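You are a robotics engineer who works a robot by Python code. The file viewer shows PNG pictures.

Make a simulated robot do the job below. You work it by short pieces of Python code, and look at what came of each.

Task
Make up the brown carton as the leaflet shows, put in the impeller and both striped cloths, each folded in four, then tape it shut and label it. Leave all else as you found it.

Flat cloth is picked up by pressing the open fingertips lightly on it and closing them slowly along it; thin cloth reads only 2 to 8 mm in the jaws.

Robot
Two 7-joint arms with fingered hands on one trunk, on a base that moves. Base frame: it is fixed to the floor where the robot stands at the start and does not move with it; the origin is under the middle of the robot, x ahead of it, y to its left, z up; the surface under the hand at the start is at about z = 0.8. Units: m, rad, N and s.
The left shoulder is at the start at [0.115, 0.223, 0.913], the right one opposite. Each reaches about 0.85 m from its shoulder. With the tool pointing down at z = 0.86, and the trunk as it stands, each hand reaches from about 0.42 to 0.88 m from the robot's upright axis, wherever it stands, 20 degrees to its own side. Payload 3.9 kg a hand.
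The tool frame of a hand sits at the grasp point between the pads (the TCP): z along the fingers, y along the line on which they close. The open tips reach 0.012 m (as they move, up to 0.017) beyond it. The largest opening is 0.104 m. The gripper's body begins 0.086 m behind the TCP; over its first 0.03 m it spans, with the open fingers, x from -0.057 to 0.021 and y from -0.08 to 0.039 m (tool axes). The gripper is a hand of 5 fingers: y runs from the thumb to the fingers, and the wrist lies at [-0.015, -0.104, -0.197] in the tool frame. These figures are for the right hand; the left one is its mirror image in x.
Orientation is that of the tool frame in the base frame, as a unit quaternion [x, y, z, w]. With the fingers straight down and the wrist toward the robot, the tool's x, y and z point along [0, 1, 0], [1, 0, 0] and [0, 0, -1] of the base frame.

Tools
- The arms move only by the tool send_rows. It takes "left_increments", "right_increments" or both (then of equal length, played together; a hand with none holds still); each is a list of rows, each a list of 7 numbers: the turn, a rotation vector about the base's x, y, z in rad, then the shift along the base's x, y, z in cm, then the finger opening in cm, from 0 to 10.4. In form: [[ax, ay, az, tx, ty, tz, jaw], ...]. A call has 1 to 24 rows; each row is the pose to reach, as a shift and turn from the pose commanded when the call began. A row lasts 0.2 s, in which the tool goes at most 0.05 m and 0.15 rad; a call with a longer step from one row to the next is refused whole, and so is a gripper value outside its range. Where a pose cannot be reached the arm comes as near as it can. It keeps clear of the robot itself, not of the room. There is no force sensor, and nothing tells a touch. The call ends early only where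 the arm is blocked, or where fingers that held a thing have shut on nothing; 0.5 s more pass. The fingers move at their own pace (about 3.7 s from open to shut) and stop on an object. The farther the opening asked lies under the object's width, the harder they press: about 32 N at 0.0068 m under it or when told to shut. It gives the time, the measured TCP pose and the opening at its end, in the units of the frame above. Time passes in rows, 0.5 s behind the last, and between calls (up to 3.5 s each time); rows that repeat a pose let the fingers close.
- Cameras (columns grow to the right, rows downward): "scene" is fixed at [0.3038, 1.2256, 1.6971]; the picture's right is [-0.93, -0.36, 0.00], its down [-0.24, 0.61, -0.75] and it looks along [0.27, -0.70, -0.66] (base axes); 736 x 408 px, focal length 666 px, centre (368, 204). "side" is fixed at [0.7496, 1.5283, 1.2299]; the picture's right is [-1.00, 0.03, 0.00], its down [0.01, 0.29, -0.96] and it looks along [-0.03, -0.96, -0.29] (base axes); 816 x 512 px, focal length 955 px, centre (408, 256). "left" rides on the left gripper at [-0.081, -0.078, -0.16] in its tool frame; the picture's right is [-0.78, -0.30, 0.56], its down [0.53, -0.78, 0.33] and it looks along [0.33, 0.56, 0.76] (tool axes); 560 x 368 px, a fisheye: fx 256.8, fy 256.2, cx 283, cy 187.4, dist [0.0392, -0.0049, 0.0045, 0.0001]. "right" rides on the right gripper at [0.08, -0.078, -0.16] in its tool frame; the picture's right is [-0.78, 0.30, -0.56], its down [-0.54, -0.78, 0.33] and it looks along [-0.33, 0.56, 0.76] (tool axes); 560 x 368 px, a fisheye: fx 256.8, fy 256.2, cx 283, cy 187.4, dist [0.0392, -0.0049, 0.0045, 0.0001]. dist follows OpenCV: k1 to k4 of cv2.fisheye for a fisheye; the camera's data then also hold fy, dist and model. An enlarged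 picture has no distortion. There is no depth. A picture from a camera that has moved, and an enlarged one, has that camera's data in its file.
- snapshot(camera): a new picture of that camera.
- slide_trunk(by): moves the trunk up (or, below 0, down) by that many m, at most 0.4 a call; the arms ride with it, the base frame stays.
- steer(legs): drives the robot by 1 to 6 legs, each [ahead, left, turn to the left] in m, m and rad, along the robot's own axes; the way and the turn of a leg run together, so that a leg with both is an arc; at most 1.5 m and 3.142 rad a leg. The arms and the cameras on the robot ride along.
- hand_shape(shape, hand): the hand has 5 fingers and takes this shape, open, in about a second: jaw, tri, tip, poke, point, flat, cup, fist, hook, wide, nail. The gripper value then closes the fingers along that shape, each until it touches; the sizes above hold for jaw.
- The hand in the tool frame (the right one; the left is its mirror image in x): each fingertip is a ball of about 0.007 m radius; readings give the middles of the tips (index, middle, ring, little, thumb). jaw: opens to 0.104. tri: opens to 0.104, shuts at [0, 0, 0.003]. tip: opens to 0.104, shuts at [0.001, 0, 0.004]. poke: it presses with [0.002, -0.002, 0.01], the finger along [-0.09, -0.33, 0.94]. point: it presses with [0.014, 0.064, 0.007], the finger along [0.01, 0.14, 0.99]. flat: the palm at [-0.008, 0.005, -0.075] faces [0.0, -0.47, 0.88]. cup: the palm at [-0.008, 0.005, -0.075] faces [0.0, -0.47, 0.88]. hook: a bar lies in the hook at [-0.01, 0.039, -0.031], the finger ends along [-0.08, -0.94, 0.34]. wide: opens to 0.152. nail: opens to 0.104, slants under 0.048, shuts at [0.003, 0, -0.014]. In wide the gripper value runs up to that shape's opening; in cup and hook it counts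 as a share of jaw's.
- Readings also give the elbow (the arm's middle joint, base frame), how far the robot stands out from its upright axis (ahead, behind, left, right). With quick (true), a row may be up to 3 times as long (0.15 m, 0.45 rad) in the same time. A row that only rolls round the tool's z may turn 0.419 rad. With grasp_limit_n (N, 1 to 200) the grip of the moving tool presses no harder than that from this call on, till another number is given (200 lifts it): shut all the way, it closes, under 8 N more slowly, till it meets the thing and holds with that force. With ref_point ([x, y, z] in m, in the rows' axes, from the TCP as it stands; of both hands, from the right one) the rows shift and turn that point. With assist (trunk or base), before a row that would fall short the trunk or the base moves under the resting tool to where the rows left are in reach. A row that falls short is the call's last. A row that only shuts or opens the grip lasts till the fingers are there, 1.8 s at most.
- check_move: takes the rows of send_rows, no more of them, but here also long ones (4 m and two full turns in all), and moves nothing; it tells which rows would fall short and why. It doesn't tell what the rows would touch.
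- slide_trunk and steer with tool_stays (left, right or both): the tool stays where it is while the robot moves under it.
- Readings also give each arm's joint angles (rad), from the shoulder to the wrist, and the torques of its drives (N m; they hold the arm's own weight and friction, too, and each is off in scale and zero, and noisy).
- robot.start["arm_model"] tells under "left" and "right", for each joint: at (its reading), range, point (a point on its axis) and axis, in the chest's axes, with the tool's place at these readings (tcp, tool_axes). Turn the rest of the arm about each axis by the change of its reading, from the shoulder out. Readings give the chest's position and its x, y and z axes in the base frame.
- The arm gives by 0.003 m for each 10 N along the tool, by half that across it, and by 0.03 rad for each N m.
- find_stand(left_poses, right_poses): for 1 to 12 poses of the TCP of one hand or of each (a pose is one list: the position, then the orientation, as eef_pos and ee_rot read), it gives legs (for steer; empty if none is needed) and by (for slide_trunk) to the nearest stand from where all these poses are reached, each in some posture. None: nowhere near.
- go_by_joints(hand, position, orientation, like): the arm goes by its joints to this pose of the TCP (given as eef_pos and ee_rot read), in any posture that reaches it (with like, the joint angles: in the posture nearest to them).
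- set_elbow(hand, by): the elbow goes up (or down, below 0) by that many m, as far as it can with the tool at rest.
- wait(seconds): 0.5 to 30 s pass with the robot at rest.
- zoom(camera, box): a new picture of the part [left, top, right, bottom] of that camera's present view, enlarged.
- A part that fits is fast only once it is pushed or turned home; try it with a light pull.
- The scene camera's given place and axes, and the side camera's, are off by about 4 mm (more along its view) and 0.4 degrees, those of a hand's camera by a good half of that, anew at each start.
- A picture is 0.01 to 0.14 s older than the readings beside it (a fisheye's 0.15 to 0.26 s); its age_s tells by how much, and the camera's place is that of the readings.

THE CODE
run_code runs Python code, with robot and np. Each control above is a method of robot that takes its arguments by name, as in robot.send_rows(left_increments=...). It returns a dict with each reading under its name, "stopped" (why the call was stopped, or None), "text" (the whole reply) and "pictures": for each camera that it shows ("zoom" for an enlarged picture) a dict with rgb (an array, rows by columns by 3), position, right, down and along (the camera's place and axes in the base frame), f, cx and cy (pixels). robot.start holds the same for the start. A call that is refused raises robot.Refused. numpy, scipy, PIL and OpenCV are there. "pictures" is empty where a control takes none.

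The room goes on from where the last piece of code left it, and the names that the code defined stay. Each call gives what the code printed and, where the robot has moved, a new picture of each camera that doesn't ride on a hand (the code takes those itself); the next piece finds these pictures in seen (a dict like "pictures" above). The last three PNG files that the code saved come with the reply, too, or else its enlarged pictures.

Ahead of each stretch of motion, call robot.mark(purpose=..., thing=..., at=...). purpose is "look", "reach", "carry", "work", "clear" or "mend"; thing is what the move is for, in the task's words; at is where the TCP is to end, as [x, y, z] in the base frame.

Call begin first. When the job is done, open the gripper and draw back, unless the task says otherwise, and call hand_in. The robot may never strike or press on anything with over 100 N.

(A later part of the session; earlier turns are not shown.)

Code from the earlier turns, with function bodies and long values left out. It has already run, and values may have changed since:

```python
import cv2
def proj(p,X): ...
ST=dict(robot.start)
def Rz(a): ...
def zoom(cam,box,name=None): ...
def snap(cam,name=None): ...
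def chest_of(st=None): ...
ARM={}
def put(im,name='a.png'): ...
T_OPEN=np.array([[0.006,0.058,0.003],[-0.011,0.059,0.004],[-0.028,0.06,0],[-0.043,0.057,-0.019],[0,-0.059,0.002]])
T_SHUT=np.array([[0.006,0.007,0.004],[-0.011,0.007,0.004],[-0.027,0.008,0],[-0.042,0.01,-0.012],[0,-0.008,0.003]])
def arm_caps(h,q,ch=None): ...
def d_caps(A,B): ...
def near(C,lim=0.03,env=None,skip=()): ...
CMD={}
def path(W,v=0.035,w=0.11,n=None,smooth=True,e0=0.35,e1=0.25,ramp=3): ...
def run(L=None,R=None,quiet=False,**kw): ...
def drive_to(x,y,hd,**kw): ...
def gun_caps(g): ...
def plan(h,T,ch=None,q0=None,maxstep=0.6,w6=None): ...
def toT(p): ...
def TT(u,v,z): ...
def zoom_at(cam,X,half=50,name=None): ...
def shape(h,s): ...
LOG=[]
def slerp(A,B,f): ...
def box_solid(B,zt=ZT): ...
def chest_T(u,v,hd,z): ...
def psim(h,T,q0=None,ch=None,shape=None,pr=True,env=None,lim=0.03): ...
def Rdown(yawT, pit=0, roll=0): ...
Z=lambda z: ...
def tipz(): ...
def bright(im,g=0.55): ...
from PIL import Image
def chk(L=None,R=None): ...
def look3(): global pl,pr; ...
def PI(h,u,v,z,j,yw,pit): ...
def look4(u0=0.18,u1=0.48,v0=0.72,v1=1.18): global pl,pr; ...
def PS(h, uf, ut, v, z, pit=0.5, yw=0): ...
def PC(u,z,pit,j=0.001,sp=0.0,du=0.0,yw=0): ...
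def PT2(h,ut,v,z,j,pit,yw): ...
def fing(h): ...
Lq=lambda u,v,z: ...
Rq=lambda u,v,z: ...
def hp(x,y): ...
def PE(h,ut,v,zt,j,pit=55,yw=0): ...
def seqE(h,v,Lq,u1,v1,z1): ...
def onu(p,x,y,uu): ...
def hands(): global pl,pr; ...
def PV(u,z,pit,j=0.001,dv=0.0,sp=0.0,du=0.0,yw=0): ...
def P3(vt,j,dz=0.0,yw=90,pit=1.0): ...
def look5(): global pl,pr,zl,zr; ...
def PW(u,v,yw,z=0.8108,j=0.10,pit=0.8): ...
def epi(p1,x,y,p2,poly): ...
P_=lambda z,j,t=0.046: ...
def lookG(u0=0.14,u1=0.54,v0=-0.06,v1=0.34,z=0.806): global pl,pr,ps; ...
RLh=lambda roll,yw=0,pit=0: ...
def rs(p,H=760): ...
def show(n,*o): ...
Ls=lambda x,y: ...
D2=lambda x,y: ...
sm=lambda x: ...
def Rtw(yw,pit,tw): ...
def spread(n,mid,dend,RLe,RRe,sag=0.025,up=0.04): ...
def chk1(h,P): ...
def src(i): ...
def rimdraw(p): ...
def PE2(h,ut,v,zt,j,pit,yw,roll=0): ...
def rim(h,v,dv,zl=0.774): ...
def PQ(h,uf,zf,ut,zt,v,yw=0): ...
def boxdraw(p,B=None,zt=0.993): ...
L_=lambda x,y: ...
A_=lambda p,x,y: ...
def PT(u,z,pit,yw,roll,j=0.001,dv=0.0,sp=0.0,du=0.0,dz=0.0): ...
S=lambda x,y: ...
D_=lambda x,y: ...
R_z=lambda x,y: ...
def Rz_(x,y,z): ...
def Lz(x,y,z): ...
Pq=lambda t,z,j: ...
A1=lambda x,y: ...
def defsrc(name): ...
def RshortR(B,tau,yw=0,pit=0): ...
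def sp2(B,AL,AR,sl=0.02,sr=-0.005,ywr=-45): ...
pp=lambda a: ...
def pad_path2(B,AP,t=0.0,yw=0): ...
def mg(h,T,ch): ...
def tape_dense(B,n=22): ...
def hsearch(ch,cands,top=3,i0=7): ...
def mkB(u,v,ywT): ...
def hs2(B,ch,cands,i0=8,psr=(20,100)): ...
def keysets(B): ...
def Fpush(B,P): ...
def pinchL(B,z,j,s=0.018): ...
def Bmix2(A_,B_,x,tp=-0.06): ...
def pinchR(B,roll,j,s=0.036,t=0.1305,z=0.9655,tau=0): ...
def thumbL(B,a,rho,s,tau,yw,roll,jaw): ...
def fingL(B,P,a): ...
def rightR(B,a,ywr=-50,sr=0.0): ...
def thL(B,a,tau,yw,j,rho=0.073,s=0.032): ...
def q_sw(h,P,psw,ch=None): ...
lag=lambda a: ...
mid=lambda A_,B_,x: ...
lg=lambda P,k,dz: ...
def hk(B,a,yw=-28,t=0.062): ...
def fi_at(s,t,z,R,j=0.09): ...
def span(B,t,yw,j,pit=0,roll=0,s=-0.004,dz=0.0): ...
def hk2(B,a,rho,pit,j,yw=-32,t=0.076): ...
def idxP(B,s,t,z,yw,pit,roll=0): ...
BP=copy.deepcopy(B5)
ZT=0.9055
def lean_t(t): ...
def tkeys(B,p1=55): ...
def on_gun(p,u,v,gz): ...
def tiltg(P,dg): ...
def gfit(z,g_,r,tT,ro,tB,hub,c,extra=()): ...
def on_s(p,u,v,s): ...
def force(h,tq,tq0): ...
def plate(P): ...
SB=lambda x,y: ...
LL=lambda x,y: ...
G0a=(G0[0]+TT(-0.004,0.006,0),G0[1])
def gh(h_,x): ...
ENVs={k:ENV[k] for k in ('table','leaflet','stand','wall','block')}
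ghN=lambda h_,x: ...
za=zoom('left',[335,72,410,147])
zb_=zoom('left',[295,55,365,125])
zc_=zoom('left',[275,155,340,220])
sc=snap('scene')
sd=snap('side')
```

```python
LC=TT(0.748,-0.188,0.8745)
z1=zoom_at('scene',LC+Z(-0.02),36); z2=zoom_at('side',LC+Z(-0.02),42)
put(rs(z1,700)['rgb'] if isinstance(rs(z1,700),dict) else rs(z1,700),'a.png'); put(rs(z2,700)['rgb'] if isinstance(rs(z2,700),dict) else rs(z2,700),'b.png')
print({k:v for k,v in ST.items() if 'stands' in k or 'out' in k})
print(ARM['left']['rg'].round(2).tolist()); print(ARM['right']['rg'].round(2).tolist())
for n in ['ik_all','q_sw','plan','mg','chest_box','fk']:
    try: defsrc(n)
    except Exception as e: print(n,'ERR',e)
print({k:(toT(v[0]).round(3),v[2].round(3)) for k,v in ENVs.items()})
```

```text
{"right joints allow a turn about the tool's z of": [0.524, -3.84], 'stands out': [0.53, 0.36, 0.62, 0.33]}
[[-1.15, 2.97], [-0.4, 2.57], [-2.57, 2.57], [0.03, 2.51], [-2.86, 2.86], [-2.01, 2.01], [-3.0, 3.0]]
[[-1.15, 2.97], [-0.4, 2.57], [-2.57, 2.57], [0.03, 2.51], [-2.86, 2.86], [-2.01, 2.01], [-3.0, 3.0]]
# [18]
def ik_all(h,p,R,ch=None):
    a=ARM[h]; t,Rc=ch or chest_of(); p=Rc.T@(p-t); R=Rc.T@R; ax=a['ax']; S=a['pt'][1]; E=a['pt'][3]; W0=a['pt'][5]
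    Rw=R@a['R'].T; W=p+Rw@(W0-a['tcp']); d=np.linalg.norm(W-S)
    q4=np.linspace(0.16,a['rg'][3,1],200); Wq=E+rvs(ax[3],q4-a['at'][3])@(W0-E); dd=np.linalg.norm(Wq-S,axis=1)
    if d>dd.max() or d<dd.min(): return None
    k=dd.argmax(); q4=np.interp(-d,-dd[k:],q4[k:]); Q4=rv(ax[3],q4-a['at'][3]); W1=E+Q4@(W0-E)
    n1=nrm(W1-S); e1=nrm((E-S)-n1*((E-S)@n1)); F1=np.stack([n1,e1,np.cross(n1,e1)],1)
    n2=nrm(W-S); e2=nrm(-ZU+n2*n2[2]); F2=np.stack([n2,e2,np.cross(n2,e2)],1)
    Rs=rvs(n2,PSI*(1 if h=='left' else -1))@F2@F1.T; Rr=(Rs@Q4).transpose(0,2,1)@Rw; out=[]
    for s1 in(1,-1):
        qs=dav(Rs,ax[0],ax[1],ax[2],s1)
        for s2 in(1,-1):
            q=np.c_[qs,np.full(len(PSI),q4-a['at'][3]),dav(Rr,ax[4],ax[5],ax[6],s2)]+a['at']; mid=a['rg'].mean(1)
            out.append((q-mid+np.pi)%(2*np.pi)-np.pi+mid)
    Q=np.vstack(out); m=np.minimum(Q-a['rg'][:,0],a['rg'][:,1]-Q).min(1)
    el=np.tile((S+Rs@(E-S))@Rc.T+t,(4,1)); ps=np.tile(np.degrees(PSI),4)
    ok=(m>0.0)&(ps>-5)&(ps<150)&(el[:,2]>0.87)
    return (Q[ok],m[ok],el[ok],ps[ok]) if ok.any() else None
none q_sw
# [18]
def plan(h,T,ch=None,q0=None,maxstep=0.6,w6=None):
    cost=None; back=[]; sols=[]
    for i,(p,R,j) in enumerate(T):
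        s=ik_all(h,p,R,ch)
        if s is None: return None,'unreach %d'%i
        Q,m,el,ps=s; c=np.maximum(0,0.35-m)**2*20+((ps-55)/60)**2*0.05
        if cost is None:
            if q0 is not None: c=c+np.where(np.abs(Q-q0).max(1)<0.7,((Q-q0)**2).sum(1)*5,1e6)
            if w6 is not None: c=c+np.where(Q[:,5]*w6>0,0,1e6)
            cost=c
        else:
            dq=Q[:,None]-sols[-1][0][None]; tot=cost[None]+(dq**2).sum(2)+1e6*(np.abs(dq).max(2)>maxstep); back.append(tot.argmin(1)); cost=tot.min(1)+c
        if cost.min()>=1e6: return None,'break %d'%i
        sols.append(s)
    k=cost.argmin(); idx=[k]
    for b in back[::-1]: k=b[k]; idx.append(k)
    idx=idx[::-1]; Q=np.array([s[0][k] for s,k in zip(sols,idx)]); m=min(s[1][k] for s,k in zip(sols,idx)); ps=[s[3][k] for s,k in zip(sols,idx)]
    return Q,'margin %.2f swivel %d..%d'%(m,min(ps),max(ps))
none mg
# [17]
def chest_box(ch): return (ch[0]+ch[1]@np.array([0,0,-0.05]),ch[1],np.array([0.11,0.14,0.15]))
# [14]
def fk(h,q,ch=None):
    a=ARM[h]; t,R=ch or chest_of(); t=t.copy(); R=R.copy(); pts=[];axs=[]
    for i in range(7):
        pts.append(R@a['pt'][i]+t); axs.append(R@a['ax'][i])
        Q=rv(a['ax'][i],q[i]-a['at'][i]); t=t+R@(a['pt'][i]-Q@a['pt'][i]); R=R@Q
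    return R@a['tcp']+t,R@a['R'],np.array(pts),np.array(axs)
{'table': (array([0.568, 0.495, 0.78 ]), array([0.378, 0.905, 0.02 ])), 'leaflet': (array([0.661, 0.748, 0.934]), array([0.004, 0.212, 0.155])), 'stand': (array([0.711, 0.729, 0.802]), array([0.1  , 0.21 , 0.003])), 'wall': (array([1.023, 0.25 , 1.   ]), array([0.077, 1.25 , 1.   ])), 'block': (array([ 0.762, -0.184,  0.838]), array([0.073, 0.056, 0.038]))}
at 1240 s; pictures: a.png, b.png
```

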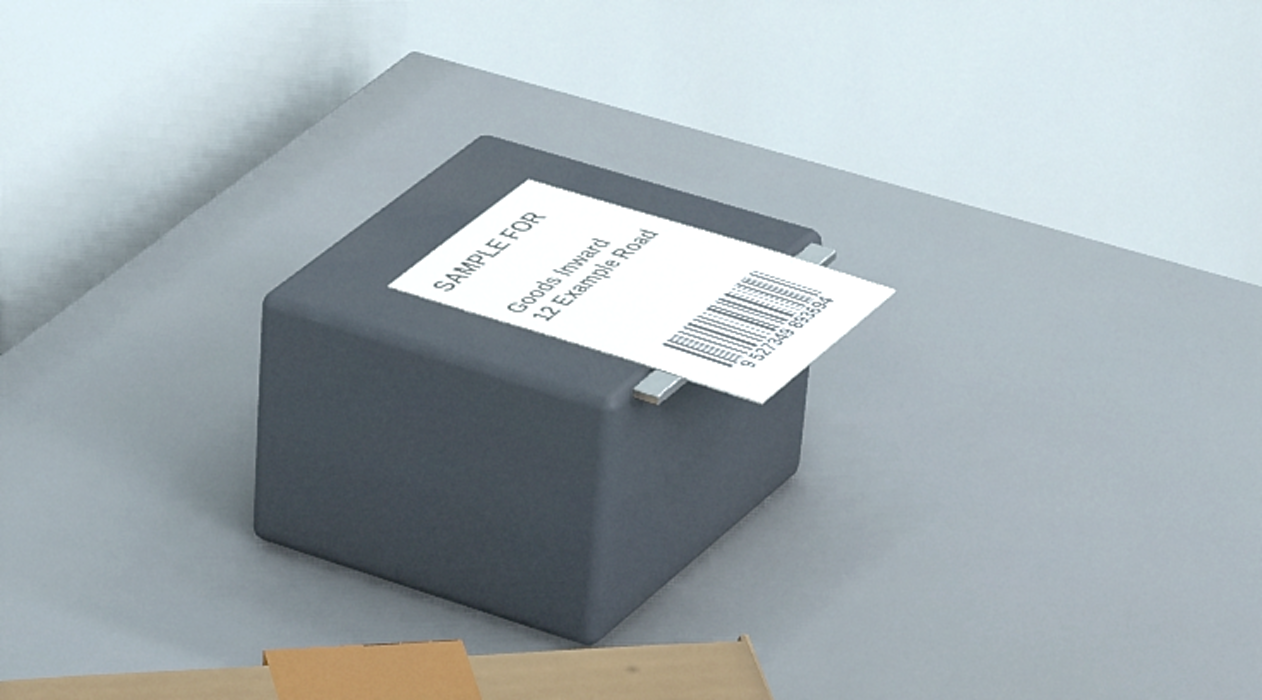

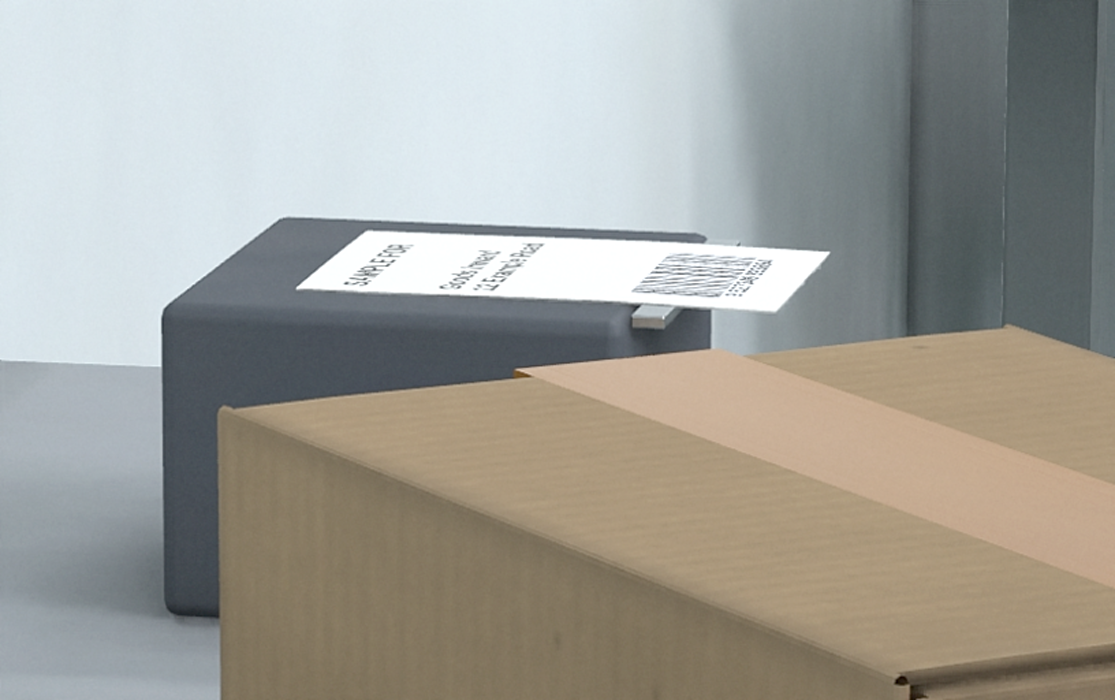

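```python
ENVL=dict(ENVs); ENVL['box']=box_solid(BP,ZT)
ENVL['block']=(TT(0.780,-0.184,0.837),Rz(-12.3),np.array([0.055,0.056,0.037]))
GC=gun_caps(G0a); print(len(GC))
yT=BP.yaw+12.3-90
def labkeys(h,pit=62,psi=0,pitp=56):
    pk=(TT(0.703,-0.188,0.8745),Rdown(psi,pit),0.02)
    pre=(TT(0.64,-0.188,0.89),Rdown(psi,pit),0.03)
    up=(TT(0.68,-0.17,1.0),Rdown(psi-8,pit),0.0)
    ov=(BP.P(-0.046,0.04,1.0),Rdown(yT+psi,pitp),0.0)
    pl_=(BP.P(-0.046,0.047,ZT+0.02),Rdown(yT+psi,pitp),0.0)
    out=(BP.P(-0.046,0.10,ZT+0.03),Rdown(yT+psi,pitp),0.02)
    return [pre,pk,up,ov,pl_,out]
for h in ('right','left'):
  for zc in (1.19,1.05):
    for u in (0.1,):
      for v in (-0.1,0.0,0.1,0.2,0.3,0.4):
        ch=chest_T(u,v,0,zc); Kk=labkeys(h); Tt=path(Kk,v=0.05,w=0.14,smooth=False)
        Q,msg=plan(h,[Kk[0]]+Tt,ch)
        if Q is None: print(h,zc,u,v,msg); continue
        w={}
        for q,P in zip(Q,[Kk[0]]+Tt):
            C=arm_caps(h,q,ch)
            for k,d in near(C,0.03,ENVL).items(): w[k]=min(w.get(k,9),d)
            w['gun']=round(min(w.get('gun',9),d_caps(C,GC)),3)
        print(h,zc,u,v,msg,w,Q[0].round(1),Q[-1].round(1))
```

```text
10
right 1.19 0.1 -0.1 unreach 10
right 1.19 0.1 0.0 unreach 11
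right 1.19 0.1 0.1 unreach 13
right 1.19 0.1 0.2 margin 0.03 swivel 6..36 {'table': 0.011, 'gun': np.float64(0.06)} [-0.   0.3  0.2  1.6 -0.9  0.2  1.3] [ 0.3 -0.4 -1.   1.3 -1.7 -1.9  1.3]
right 1.19 0.1 0.3 margin 0.22 swivel 0..42 {'table': 0.012, 'gun': np.float64(0.059)} [ 0.   0.5  0.3  1.4 -0.6  0.4  1.1] [ 0.2 -0.2 -0.9  1.7 -1.7 -1.7  1.2]
right 1.19 0.1 0.4 margin 0.11 swivel 18..48 {'table': 0.011, 'gun': np.float64(0.059)} [ 0.2  0.7  0.3  1.  -0.4  0.6  1.1] [ 0.3  0.2 -1.   2.  -1.4 -1.9  1.2]
right 1.05 0.1 -0.1 unreach 9
right 1.05 0.1 0.0 unreach 8
right 1.05 0.1 0.1 unreach 9
right 1.05 0.1 0.2 unreach 10
right 1.05 0.1 0.3 unreach 11
right 1.05 0.1 0.4 unreach 12
left 1.19 0.1 -0.1 margin 0.37 swivel 48..66 {'table': 0.015, 'gun': np.float64(0.048)} [ 0.7  0.  -1.4  1.3 -1.1 -1.3  1.7] [-0.2  0.8  0.2  1.7 -0.7  0.9  1.5]
left 1.19 0.1 0.0 margin 0.01 swivel 54..72 {'table': 0.016, 'gun': np.float64(0.047)} [ 0.8 -0.3 -1.6  0.9  2.2  1.4 -1.3] [-0.2  0.7  0.1  1.9  2.3 -0.7 -1.5]
left 1.19 0.1 0.1 unreach 0
left 1.19 0.1 0.2 unreach 0
left 1.19 0.1 0.3 unreach 0
left 1.19 0.1 0.4 unreach 0
left 1.05 0.1 -0.1 margin 0.12 swivel 59..119 {'table': -0.003, 'box': -0.05, 'gun': np.float64(0.012)} [ 1.2  0.1 -1.6  1.8 -0.7 -1.7  1.5] [ 0.4  2.  -0.9  2.1  0.8  0.9  0.6]
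left 1.05 0.1 0.0 margin 0.09 swivel 66..84 {'table': 0.014, 'box': -0.06, 'gun': np.float64(-0.015)} [ 1.3 -0.2 -1.6  1.5 -0.6 -1.7  1.5] [-0.8  1.3  0.7  2.3  0.2  0.3  1.1]
left 1.05 0.1 0.1 unreach 0
left 1.05 0.1 0.2 unreach 0
left 1.05 0.1 0.3 unreach 0
left 1.05 0.1 0.4 unreach 0
at 1240 s; pictures: none, as the robot has not moved
```

```python
print(type(LOG),len(LOG), type(LOG[0]))
seenb=[]
for r in LOG:
    try:
        b=r['robot x, y, heading']
    except Exception: continue
    t=toT(np.r_[b[:2],0]); k=(round(t[0],2),round(t[1],2),round(np.degrees(b[2])+12.3))
    if not seenb or max(abs(k[0]-seenb[-1][0]),abs(k[1]-seenb[-1][1]))>0.025 or abs(k[2]-seenb[-1][2])>2: seenb.append(k)
print([tuple(map(float,k)) for k in seenb])
so=np.array([r['stands out'] for r in LOG if isinstance(r,dict) and 'stands out' in r]); print(so.min(0))
```

```text
<class 'list'> 304 <class 'dict'>
[(0.12, 0.3, -3.0), (-0.18, -0.1, 0.0), (0.1, 0.24, 0.0), (-0.18, 0.92, 0.0), (-0.29, 0.91, 0.0), (-0.17, 0.92, 0.0), (0.1, 0.23, 0.0), (-0.28, 0.23, 0.0), (0.1, 0.24, 0.0), (-0.28, 0.69, 1.0), (-0.17, 0.59, 0.0), (0.1, 0.18, 0.0), (-0.05, 0.46, 0.0)]
[0.47 0.34 0.28 0.28]
at 1240 s; pictures: none, as the robot has not moved
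```

```python
def yaw_pit(R):
    z=Rz(12.3)@R[:,2]; y=Rz(12.3)@R[:,1]; x=Rz(12.3)@R[:,0]
    return np.degrees(np.arctan2(-x[0],x[1])).round(1), np.degrees(np.arctan2(y[2],-z[2])).round(1), np.degrees(np.arcsin(x[2])).round(1)
p0,R0_,j0=CMD['right']; print(toT(p0),yaw_pit(R0_), toT(CMD['left'][0]),yaw_pit(CMD['left'][1]))
bnow=toT(np.r_[ST['robot x, y, heading'][:2],0]); BST=np.array([0.10,0.29,0]); dB=BST-bnow; print(bnow,dB)
def preT(u,v,z): return TT(u-dB[0],v-dB[1],z)
yw0,pt0,_=yaw_pit(R0_)
Rrel=[(p0+Z(-0.0015),R0_,0.09),(p0+Z(-0.0015),R0_,0.135)]
Rlift=path([Rrel[-1],(p0+Z(0.05),R0_,0.135),(p0+Z(0.11)+TT(-0.005,-0.02,0),slerp(R0_,Rdown(5,45),0.22),0.135),(preT(0.57,-0.06,1.03),Rdown(3,48),0.104)],v=0.04,w=0.12)
print(len(Rlift))
oR=psim('right',Rlift,shape='wide',env=ENVL)
print('gun',[round(d_caps(C,GC),3) for q,C in oR])
chN=chest_T(BST[0],BST[1],0,chest_of()[0][2])
def occl(C,X):
    out=[]
    for cam in (sc,sd):
        c=np.array(cam['position']); out.append(round(float(d_caps(C,[(c,X,0.0)])),3))
    return out
LPK=TT(0.70,-0.188,0.8745); LPL=BP.P(-0.046,0,ZT)
for (u,v,z,yw,pt) in [(0.517,0.672,1.04,-12,12),(0.45,0.60,1.02,-30,12),(0.47,0.55,1.00,-45,10),(0.50,0.50,1.08,-55,10),(0.55,0.45,1.12,-60,10),(0.45,0.66,0.96,-25,20)]:
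    Tl=path([CMD['left'],(preT(u,v,z),Rdown(yw,pt),0.03)],n=len(Rlift))
    oL=psim('left',Tl,env=ENVL)
    C=[(a+TT(*dB),b+TT(*dB),r) for a,b,r in oL[-1][1]]
    print('   ',(u,v,z),'occl pick',occl(C,LPK),'place',occl(C,LPL),'arms',round(min(d_caps(a[1],b[1]) for a,b in zip(oL,oR)),3),near(C,0.05,ENVL))
```

```text
[0.4081 0.476  0.8433] (np.float64(-6.5), np.float64(-3.1), np.float64(2.2)) [0.3665 0.8393 1.0401] (np.float64(-11.2), np.float64(11.9), np.float64(0.0))
[-0.0471  0.4584  0.    ] [ 0.1471 -0.1684  0.    ]
15
right n 15 ikerr 0.0000 margin 0.06 (J4 row 9) elbow z min 0.965 q [ 0.37  1.61 -0.79  2.26 -0.57 -0.71  2.04] {}
gun [np.float64(0.028), np.float64(0.043), np.float64(0.068), np.float64(0.094), np.float64(0.108), np.float64(0.124), np.float64(0.14), np.float64(0.16), np.float64(0.178), np.float64(0.179), np.float64(0.186), np.float64(0.2), np.float64(0.214), np.float64(0.225), np.float64(0.231)]
left n 15 ikerr 0.0000 margin 0.34 (J4 row 0) elbow z min 1.217 q [ 0.84  1.68 -0.8   2.15  1.32 -0.74  0.43] {}
    (0.517, 0.672, 1.04) occl pick [0.108, 0.017] place [0.057, 0.034] arms 0.226 {}
left n 15 ikerr 0.0000 margin 0.15 (J4 row 14) elbow z min 1.219 q [ 0.82  1.8  -0.89  2.36  1.5  -0.55  0.16] {}
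    (0.45, 0.6, 1.02) occl pick [0.122, 0.114] place [0.058, 0.032] arms 0.224 {}
left n 15 ikerr 0.0000 margin 0.25 (J4 row 14) elbow z min 1.178 q [ 0.81  1.52 -0.82  2.26  1.58 -0.75 -0.09] {}
    (0.47, 0.55, 1.0) occl pick [0.104, 0.142] place [0.064, 0.069] arms 0.219 {}
left n 15 ikerr 0.0000 margin 0.33 (J4 row 4) elbow z min 1.135 q [ 1.06  1.19 -0.7   2.12  1.68 -1.17 -0.11] {}
    (0.5, 0.5, 1.08) occl pick [0.036, 0.127] place [0.052, 0.132] arms 0.217 {}
left n 15 ikerr 0.0000 margin 0.34 (J4 row 0) elbow z min 1.130 q [ 1.25  0.89 -0.75  1.9   1.63 -1.34 -0.13] {}
    (0.55, 0.45, 1.12) occl pick [0.047, 0.124] place [0.087, 0.158] arms 0.21 {}
left n 15 ikerr 0.0000 margin 0.26 (J4 row 10) elbow z min 1.220 q [ 0.48  1.94 -1.03  2.25  1.4   0.05  0.1 ] {}
    (0.45, 0.66, 0.96) occl pick [0.154, 0.072] place [0.121, 0.024] arms 0.232 {}
at 1240 s; pictures: none, as the robot has not moved
```

```python
Rlift=path([Rrel[-1],(p0+Z(0.045),R0_,0.135),(p0+Z(0.11)+TT(0.02,-0.012,0),slerp(R0_,Rdown(5,45),0.3),0.135),(preT(0.63,-0.08,1.03),Rdown(3,50),0.104)],v=0.04,w=0.12)
oR=psim('right',Rlift,shape='wide',env=ENVL,lim=0.06)
print('gun',[round(float(d_caps(C,GC)),3) for q,C in oR][:6], 'tips',ST['right_fingertips'])
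Tl=path([CMD['left'],(preT(0.49,0.54,1.02),Rdown(-45,10),0.03)],n=len(Rlift))
oL=psim('left',Tl,env=ENVL); print('arms',round(min(d_caps(a[1],b[1]) for a,b in zip(oL,oR)),3))
print(chk1('right',Rrel+Rlift)); print(chk1('left',Tl))
# sweep during the drive
for a in np.linspace(0,1,6):
    C=[(x+TT(*(dB*a)),y+TT(*(dB*a)),r) for x,y,r in oL[-1][1]+oR[-1][1]]
    print(round(a,1),near(C,0.09,ENVL),round(float(d_caps(C,GC)),3))
```

```text
right n 17 ikerr 0.0000 margin 0.20 (J6 row 2) elbow z min 0.965 q [ 0.38  1.42 -0.65  2.04 -0.49 -0.54  1.86] {'table': (0.056, 0)}
gun [0.028, 0.042, 0.062, 0.078, 0.088, 0.099] tips [[0.0062, 0.0621, 0.0013], [-0.0102, 0.0591, 0.0052], [-0.027, 0.0558, 0.0027], [-0.0431, 0.0499, -0.015], [-0.0002, -0.0585, 0.0009]]
left n 17 ikerr 0.0000 margin 0.30 (J4 row 12) elbow z min 1.158 q [ 0.87  1.41 -0.77  2.21  1.57 -0.88 -0.05] {}
arms 0.218
every row is in reach
every row is in reach
0.0 {} 0.208
0.2 {} 0.182
0.4 {} 0.164
0.6 {} 0.155
0.8 {} 0.148
1.0 {} 0.151
at 1240 s; pictures: scene, side
```

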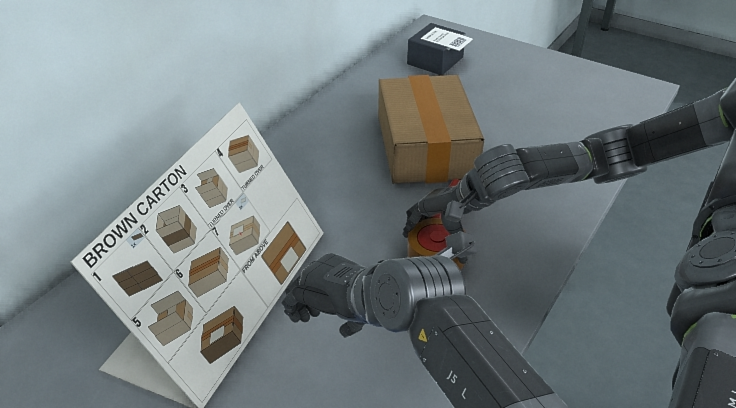

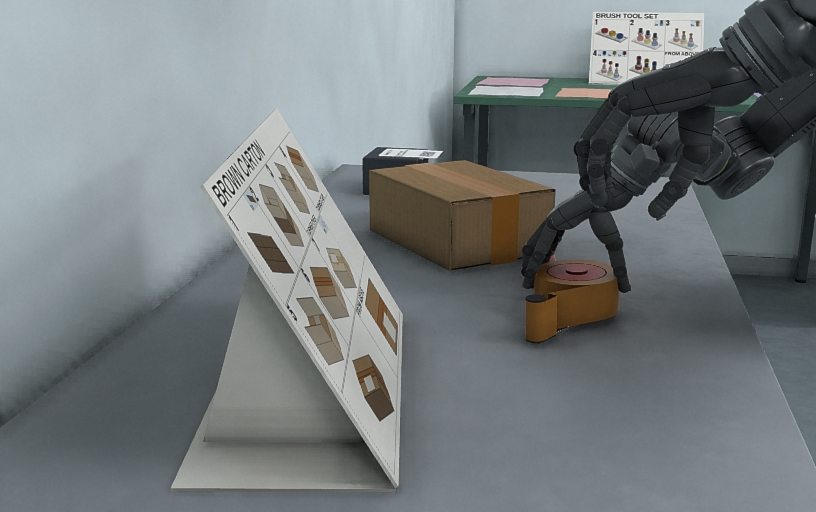

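```python
robot.mark(purpose='clear',thing='tape gun',at=[float(x) for x in Rlift[-1][0]])
r=run(R=Rrel)
print(r['right_width'],r['right_fingertips'])
z1=zoom_at('side',TT(0.43,0.46,0.84),75); put(rs(z1,600)['rgb'],'a.png'); hands()
```

```text
left p [0.5369 0.742  1.0402] err mm [0.  0.  0.1] deg [0. 0. 0.] w 0.0304 q [0.857, 1.7, -0.815, 2.18, 1.302, -0.737, 0.469]
right p [0.5001 0.3779 0.8414] err mm [-0.  -0.2 -0.4] deg [0.1 0.  0.1] w 0.138 q [0.77, 0.188, -1.079, 1.749, 0.211, -1.679, 1.213]
0.138 [[0.006, 0.0733, -0.0074], [-0.0108, 0.0748, -0.0065], [-0.0276, 0.0751, -0.0091], [-0.0446, 0.0707, -0.0303], [0.0002, -0.0755, -0.0077]]
Traceback (most recent call last):
  File "code679", line 4, in <module>
    z1=zoom_at('side',TT(0.43,0.46,0.84),75); put(rs(z1,600)['rgb'],'a.png'); hands()
                                                  ~~~~~~~~~~^^^^^^^
IndexError: only integers, slices (`:`), ellipsis (`...`), numpy.newaxis (`None`) and integer or boolean arrays are valid indices
at 1242 s; pictures: scene, side, 2203_zoom.png
```

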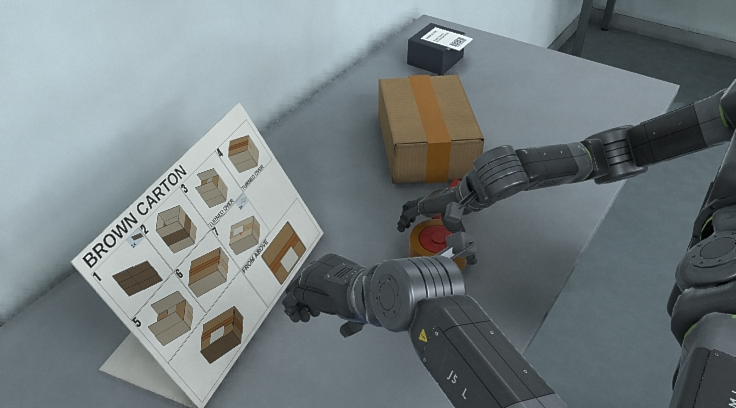

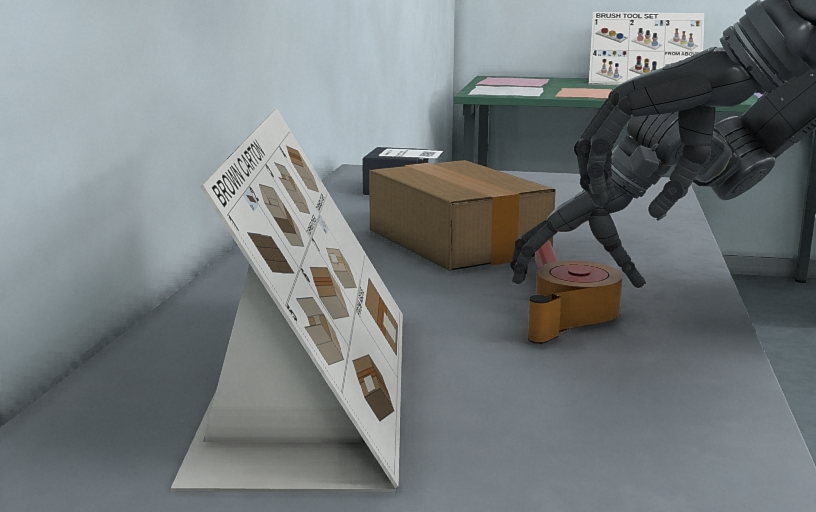

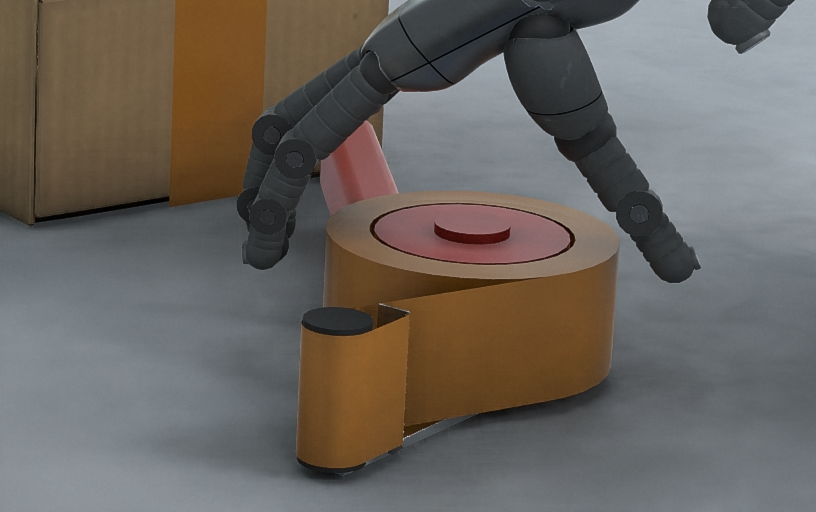

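```python
r=run(L=Tl,R=Rlift)
robot.mark(purpose='reach',thing='label',at=[float(x) for x in TT(0.70,-0.188,0.8745)])
shape('right','jaw')
b=TT(BST[0],BST[1],0); r=drive_to(b[0],b[1],-12.3)
print(toT(np.r_[r['robot x, y, heading'][:2],0]),np.degrees(r['robot x, y, heading'][2])+12.3, chest_of()[0])
print(toT(CMD['right'][0]),yaw_pit(CMD['right'][1]),CMD['right'][2],toT(CMD['left'][0]),CMD['left'][2])
hands()
```

```text
left p [0.4865 0.6197 1.0199] err mm [ 0.6  0.6 -0.1] deg [ 0.1 -0.1 -0. ] w 0.0304 q [0.866, 1.422, -0.775, 2.213, 1.576, -0.867, -0.061]
right p [ 0.4914 -0.017   1.0303] err mm [ 0.8 -0.5  0.3] deg [ 0.1 -0.1  0.1] w 0.1052 q [0.379, 1.417, -0.654, 2.046, -0.499, -0.543, 1.869]
None [[0.0058, 0.0587, 0.0033], [-0.0109, 0.0593, 0.0037], [-0.027, 0.0604, 0.0002], [-0.0432, 0.0563, -0.0195], [-0.0001, -0.0582, 0.0019]] 0.0968
base [0.1595, 0.2661, -0.21] None
[0.0992 0.294  0.    ] 0.2678863022527125 [0.1368 0.2685 1.194 ]
[ 0.6305 -0.0797  1.0292] (np.float64(3.0), np.float64(50.1), np.float64(0.2)) 0.104 [0.4908 0.5412 1.0198] 0.03
at 1250 s; pictures: scene, side, h.png
```

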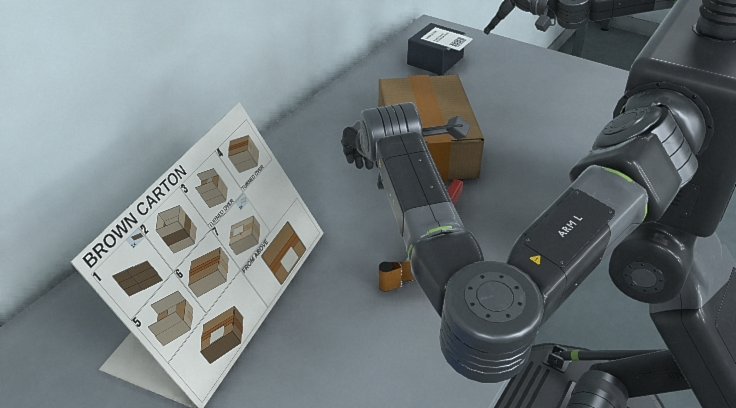

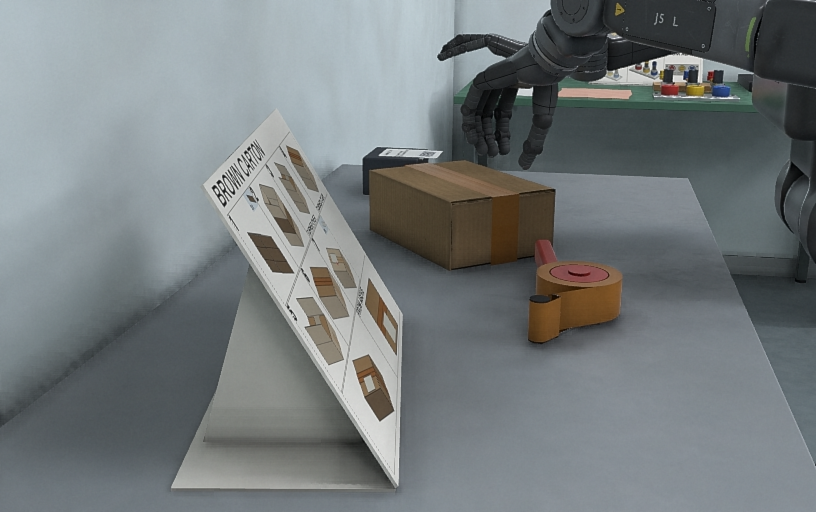

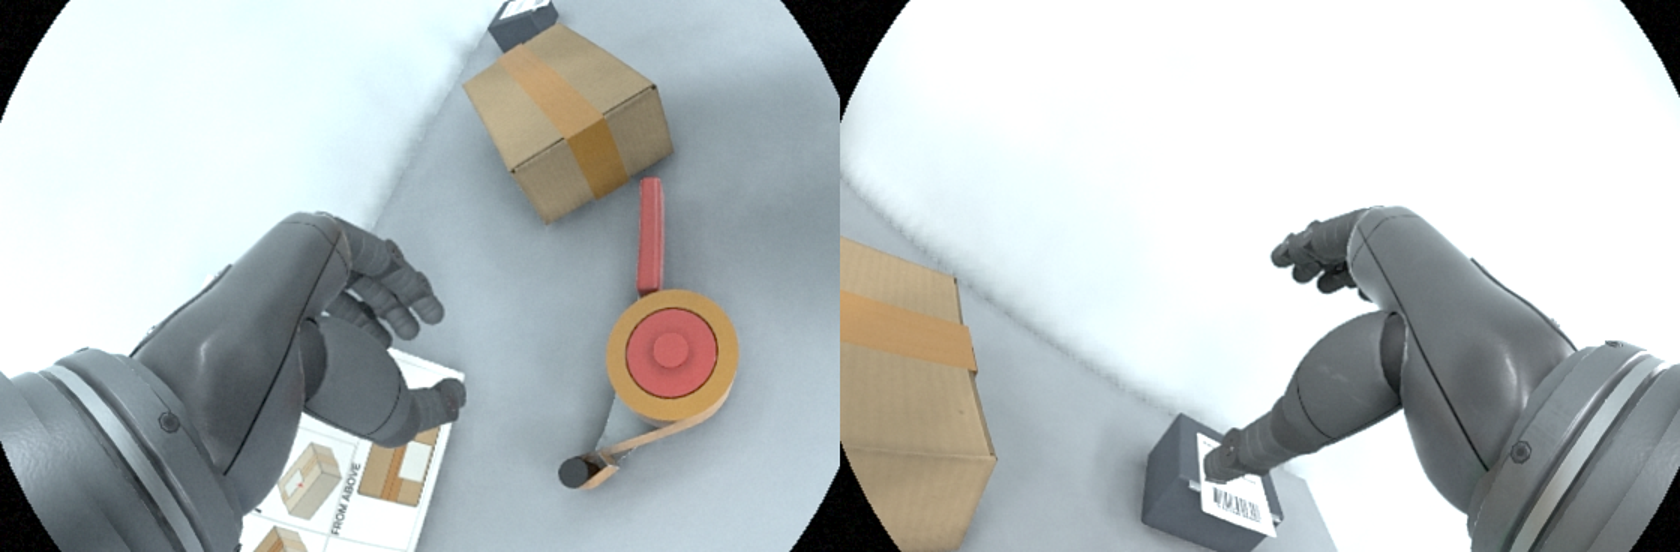

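```python
LCOR=[np.array([0.7546,-0.3192,0.8745]),np.array([0.7378,-0.3936,0.8745]),np.array([0.6261,-0.3687,0.8745]),np.array([0.6435,-0.2915,0.8745])] # farL farR nearR nearL
defsrc('draw'); defsrc('rs'); defsrc('put')
zr=zoom_at('right',TT(0.72,-0.188,0.8745),45); zs=zoom_at('scene',TT(0.745,-0.188,0.87),26); zd=zoom_at('side',TT(0.745,-0.188,0.87),32)
for nm,z_ in (('a',zr),('b',zs),('c',zd)):
    print(nm,z_['rgb'].shape,[proj(z_,X).round(1).tolist() for X in LCOR])
    im=np.ascontiguousarray(z_['rgb']).astype(np.uint8).copy()
    for X in LCOR:
        x,y=proj(z_,X); cv2.circle(im,(int(round(x)),int(round(y))),3,(255,0,0),1)
    Image.fromarray(im).resize((im.shape[1]*2,im.shape[0]*2),Image.LANCZOS).save(nm+'.png')
```

```text
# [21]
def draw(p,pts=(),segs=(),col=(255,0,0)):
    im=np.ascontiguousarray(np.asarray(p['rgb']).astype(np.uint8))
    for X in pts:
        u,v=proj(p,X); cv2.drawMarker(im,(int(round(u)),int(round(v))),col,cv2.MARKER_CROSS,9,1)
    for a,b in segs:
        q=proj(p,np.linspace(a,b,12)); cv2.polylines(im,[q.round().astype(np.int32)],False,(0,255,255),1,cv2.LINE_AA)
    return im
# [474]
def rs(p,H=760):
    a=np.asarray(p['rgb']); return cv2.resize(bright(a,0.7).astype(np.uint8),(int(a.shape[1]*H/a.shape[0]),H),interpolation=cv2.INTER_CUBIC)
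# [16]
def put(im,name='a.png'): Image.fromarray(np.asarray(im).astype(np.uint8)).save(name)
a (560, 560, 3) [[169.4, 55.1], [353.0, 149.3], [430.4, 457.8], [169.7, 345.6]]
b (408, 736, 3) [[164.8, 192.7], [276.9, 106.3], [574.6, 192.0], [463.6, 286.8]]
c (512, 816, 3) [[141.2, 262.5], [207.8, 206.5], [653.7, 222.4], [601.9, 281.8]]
at 1250 s; pictures: a.png, b.png, c.png
```

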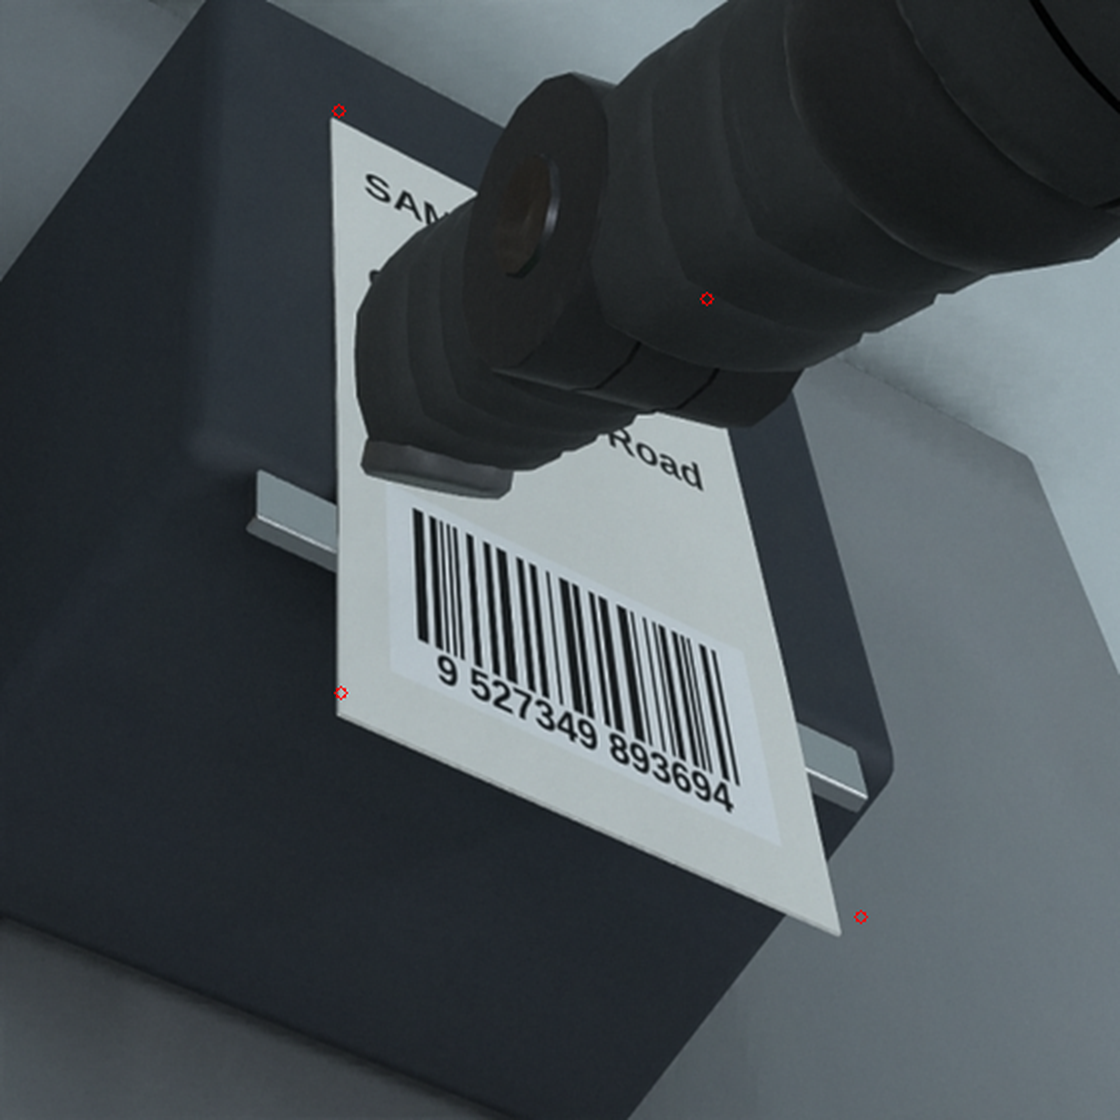

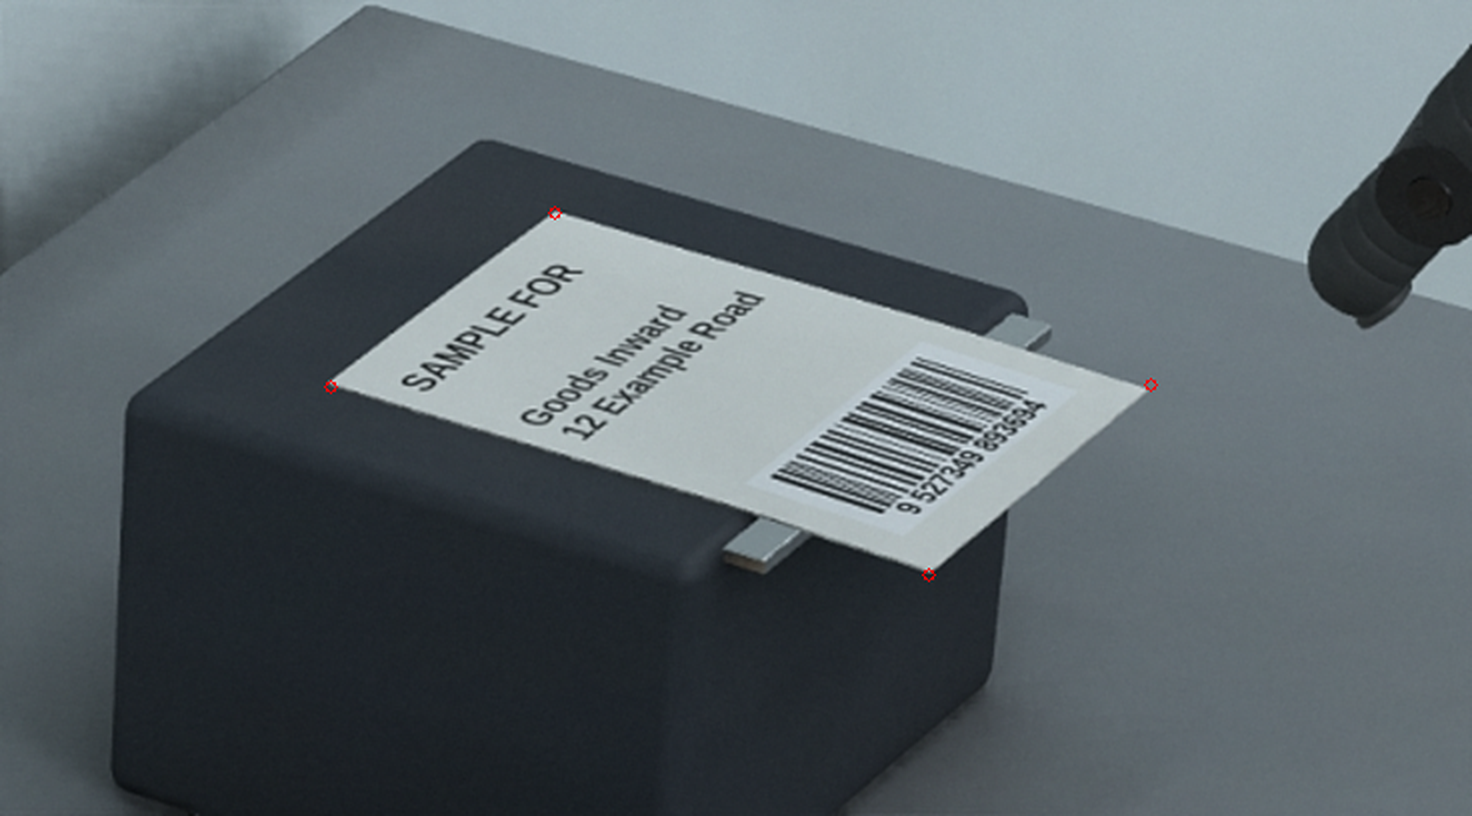

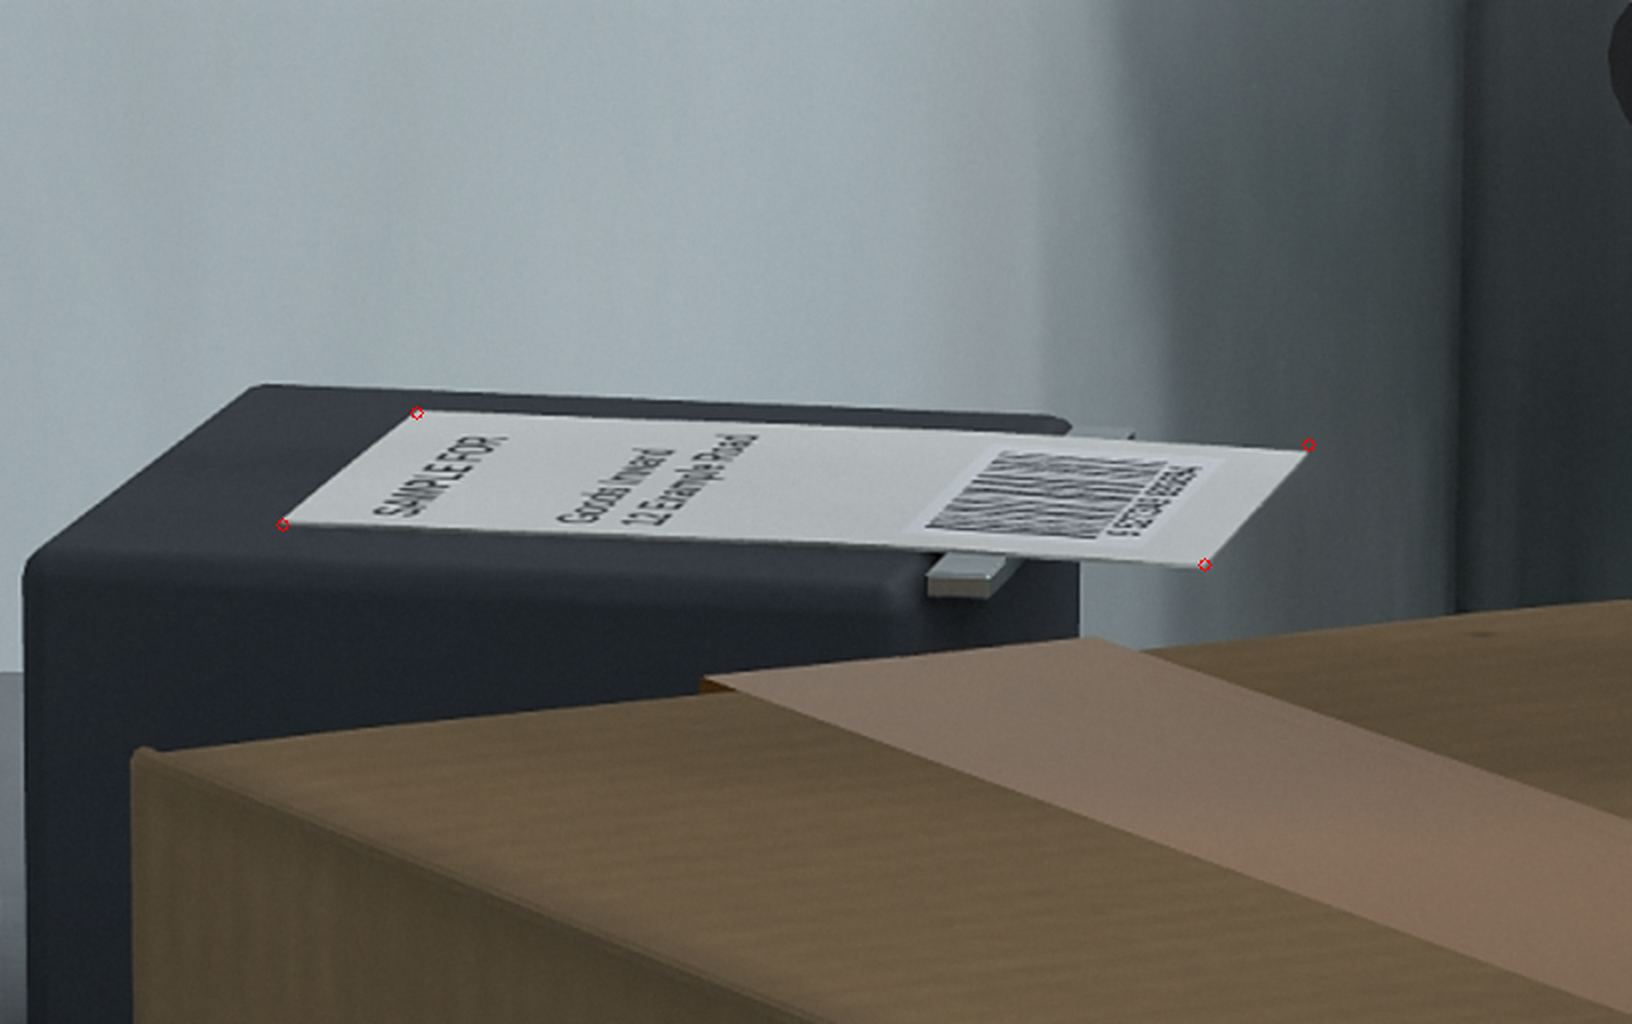

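```python
fL=show('farL',(zr,331/2,118/2),(zs,329/2,383/2),(zd,283/2,520/2))
nL=show('nearL',(zr,337/2,713/2),(zs,930/2,572/2),(zd,1207/2,568/2))
nR=show('nearR',(zr,840/2,932/2),(zs,1150/2,385/2),(zd,1309/2,450/2))
fR=show('farR',(zs,556/2,211/2),(zd,417/2,409/2))
bL=show('barL',(zr,256/2,516/2),(zs,765/2,562/2),(zd,990/2,578/2))
bR=show('barR',(zr,866/2,797/2),(zs,1051/2,325/2),(zd,1134/2,430/2))
print(np.linalg.norm(fL-nL),np.linalg.norm(nL-nR))
print('T_SHUT',T_SHUT.round(4).tolist()); print('T_OPEN',T_OPEN.round(4).tolist()); print('left tips @0.03',ST['left_fingertips'])
```

```text
farL [ 0.8048 -0.1506  0.8746] [np.float64(4.9), np.float64(2.0), np.float64(2.7)]
nearL [ 0.6904 -0.1487  0.8737] [np.float64(5.9), np.float64(2.4), np.float64(0.9)]
nearR [ 0.6892 -0.2248  0.8741] [np.float64(7.3), np.float64(3.8), np.float64(2.0)]
farR [ 0.8044 -0.2275  0.875 ] [np.float64(0.6), np.float64(0.4)]
barL [ 0.7149 -0.1374  0.8735] [np.float64(5.5), np.float64(1.9), np.float64(1.8)]
barR [ 0.7136 -0.2369  0.8735] [np.float64(6.3), np.float64(3.0), np.float64(1.7)]
0.11443079127729382 0.0760552587723635
T_SHUT [[0.006, 0.007, 0.004], [-0.011, 0.007, 0.004], [-0.027, 0.008, 0.0], [-0.042, 0.01, -0.012], [0.0, -0.008, 0.003]]
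T_OPEN [[0.006, 0.058, 0.003], [-0.011, 0.059, 0.004], [-0.028, 0.06, 0.0], [-0.043, 0.057, -0.019], [0.0, -0.059, 0.002]]
left tips @0.03 [[-0.006, 0.0224, 0.0039], [0.0109, 0.0224, 0.0047], [0.0275, 0.0233, 0.0004], [0.0432, 0.0239, -0.0116], [0.0004, -0.0233, 0.0031]]
at 1250 s; pictures: none, as the robot has not moved
```

```python
pL,RL_,_=CMD['left']
z1=zoom_at('side',pL+RL_@np.array([0,0,-0.02]),60); z2=zoom_at('left',pL+RL_@np.array([0,0,-0.01]),60)
tl=np.array(ST['left_fingertips'])
for nm,z_ in (('a',z1),('b',z2)):
    im=np.ascontiguousarray(bright(z_['rgb'],0.55)).astype(np.uint8).copy()
    for t_ in tl:
        x,y=proj(z_,pL+RL_@t_); cv2.circle(im,(int(round(x)),int(round(y))),3,(255,0,0),1)
    for k in range(0,7):
        x,y=proj(z_,pL+RL_@(tl[4]-np.array([0,0,0.01*k]))); cv2.circle(im,(int(round(x)),int(round(y))),2,(0,255,0),1)
    Image.fromarray(im).resize((im.shape[1]*2,im.shape[0]*2),Image.LANCZOS).save(nm+'.png')
```

```text
at 1250 s; pictures: a.png, b.png
```

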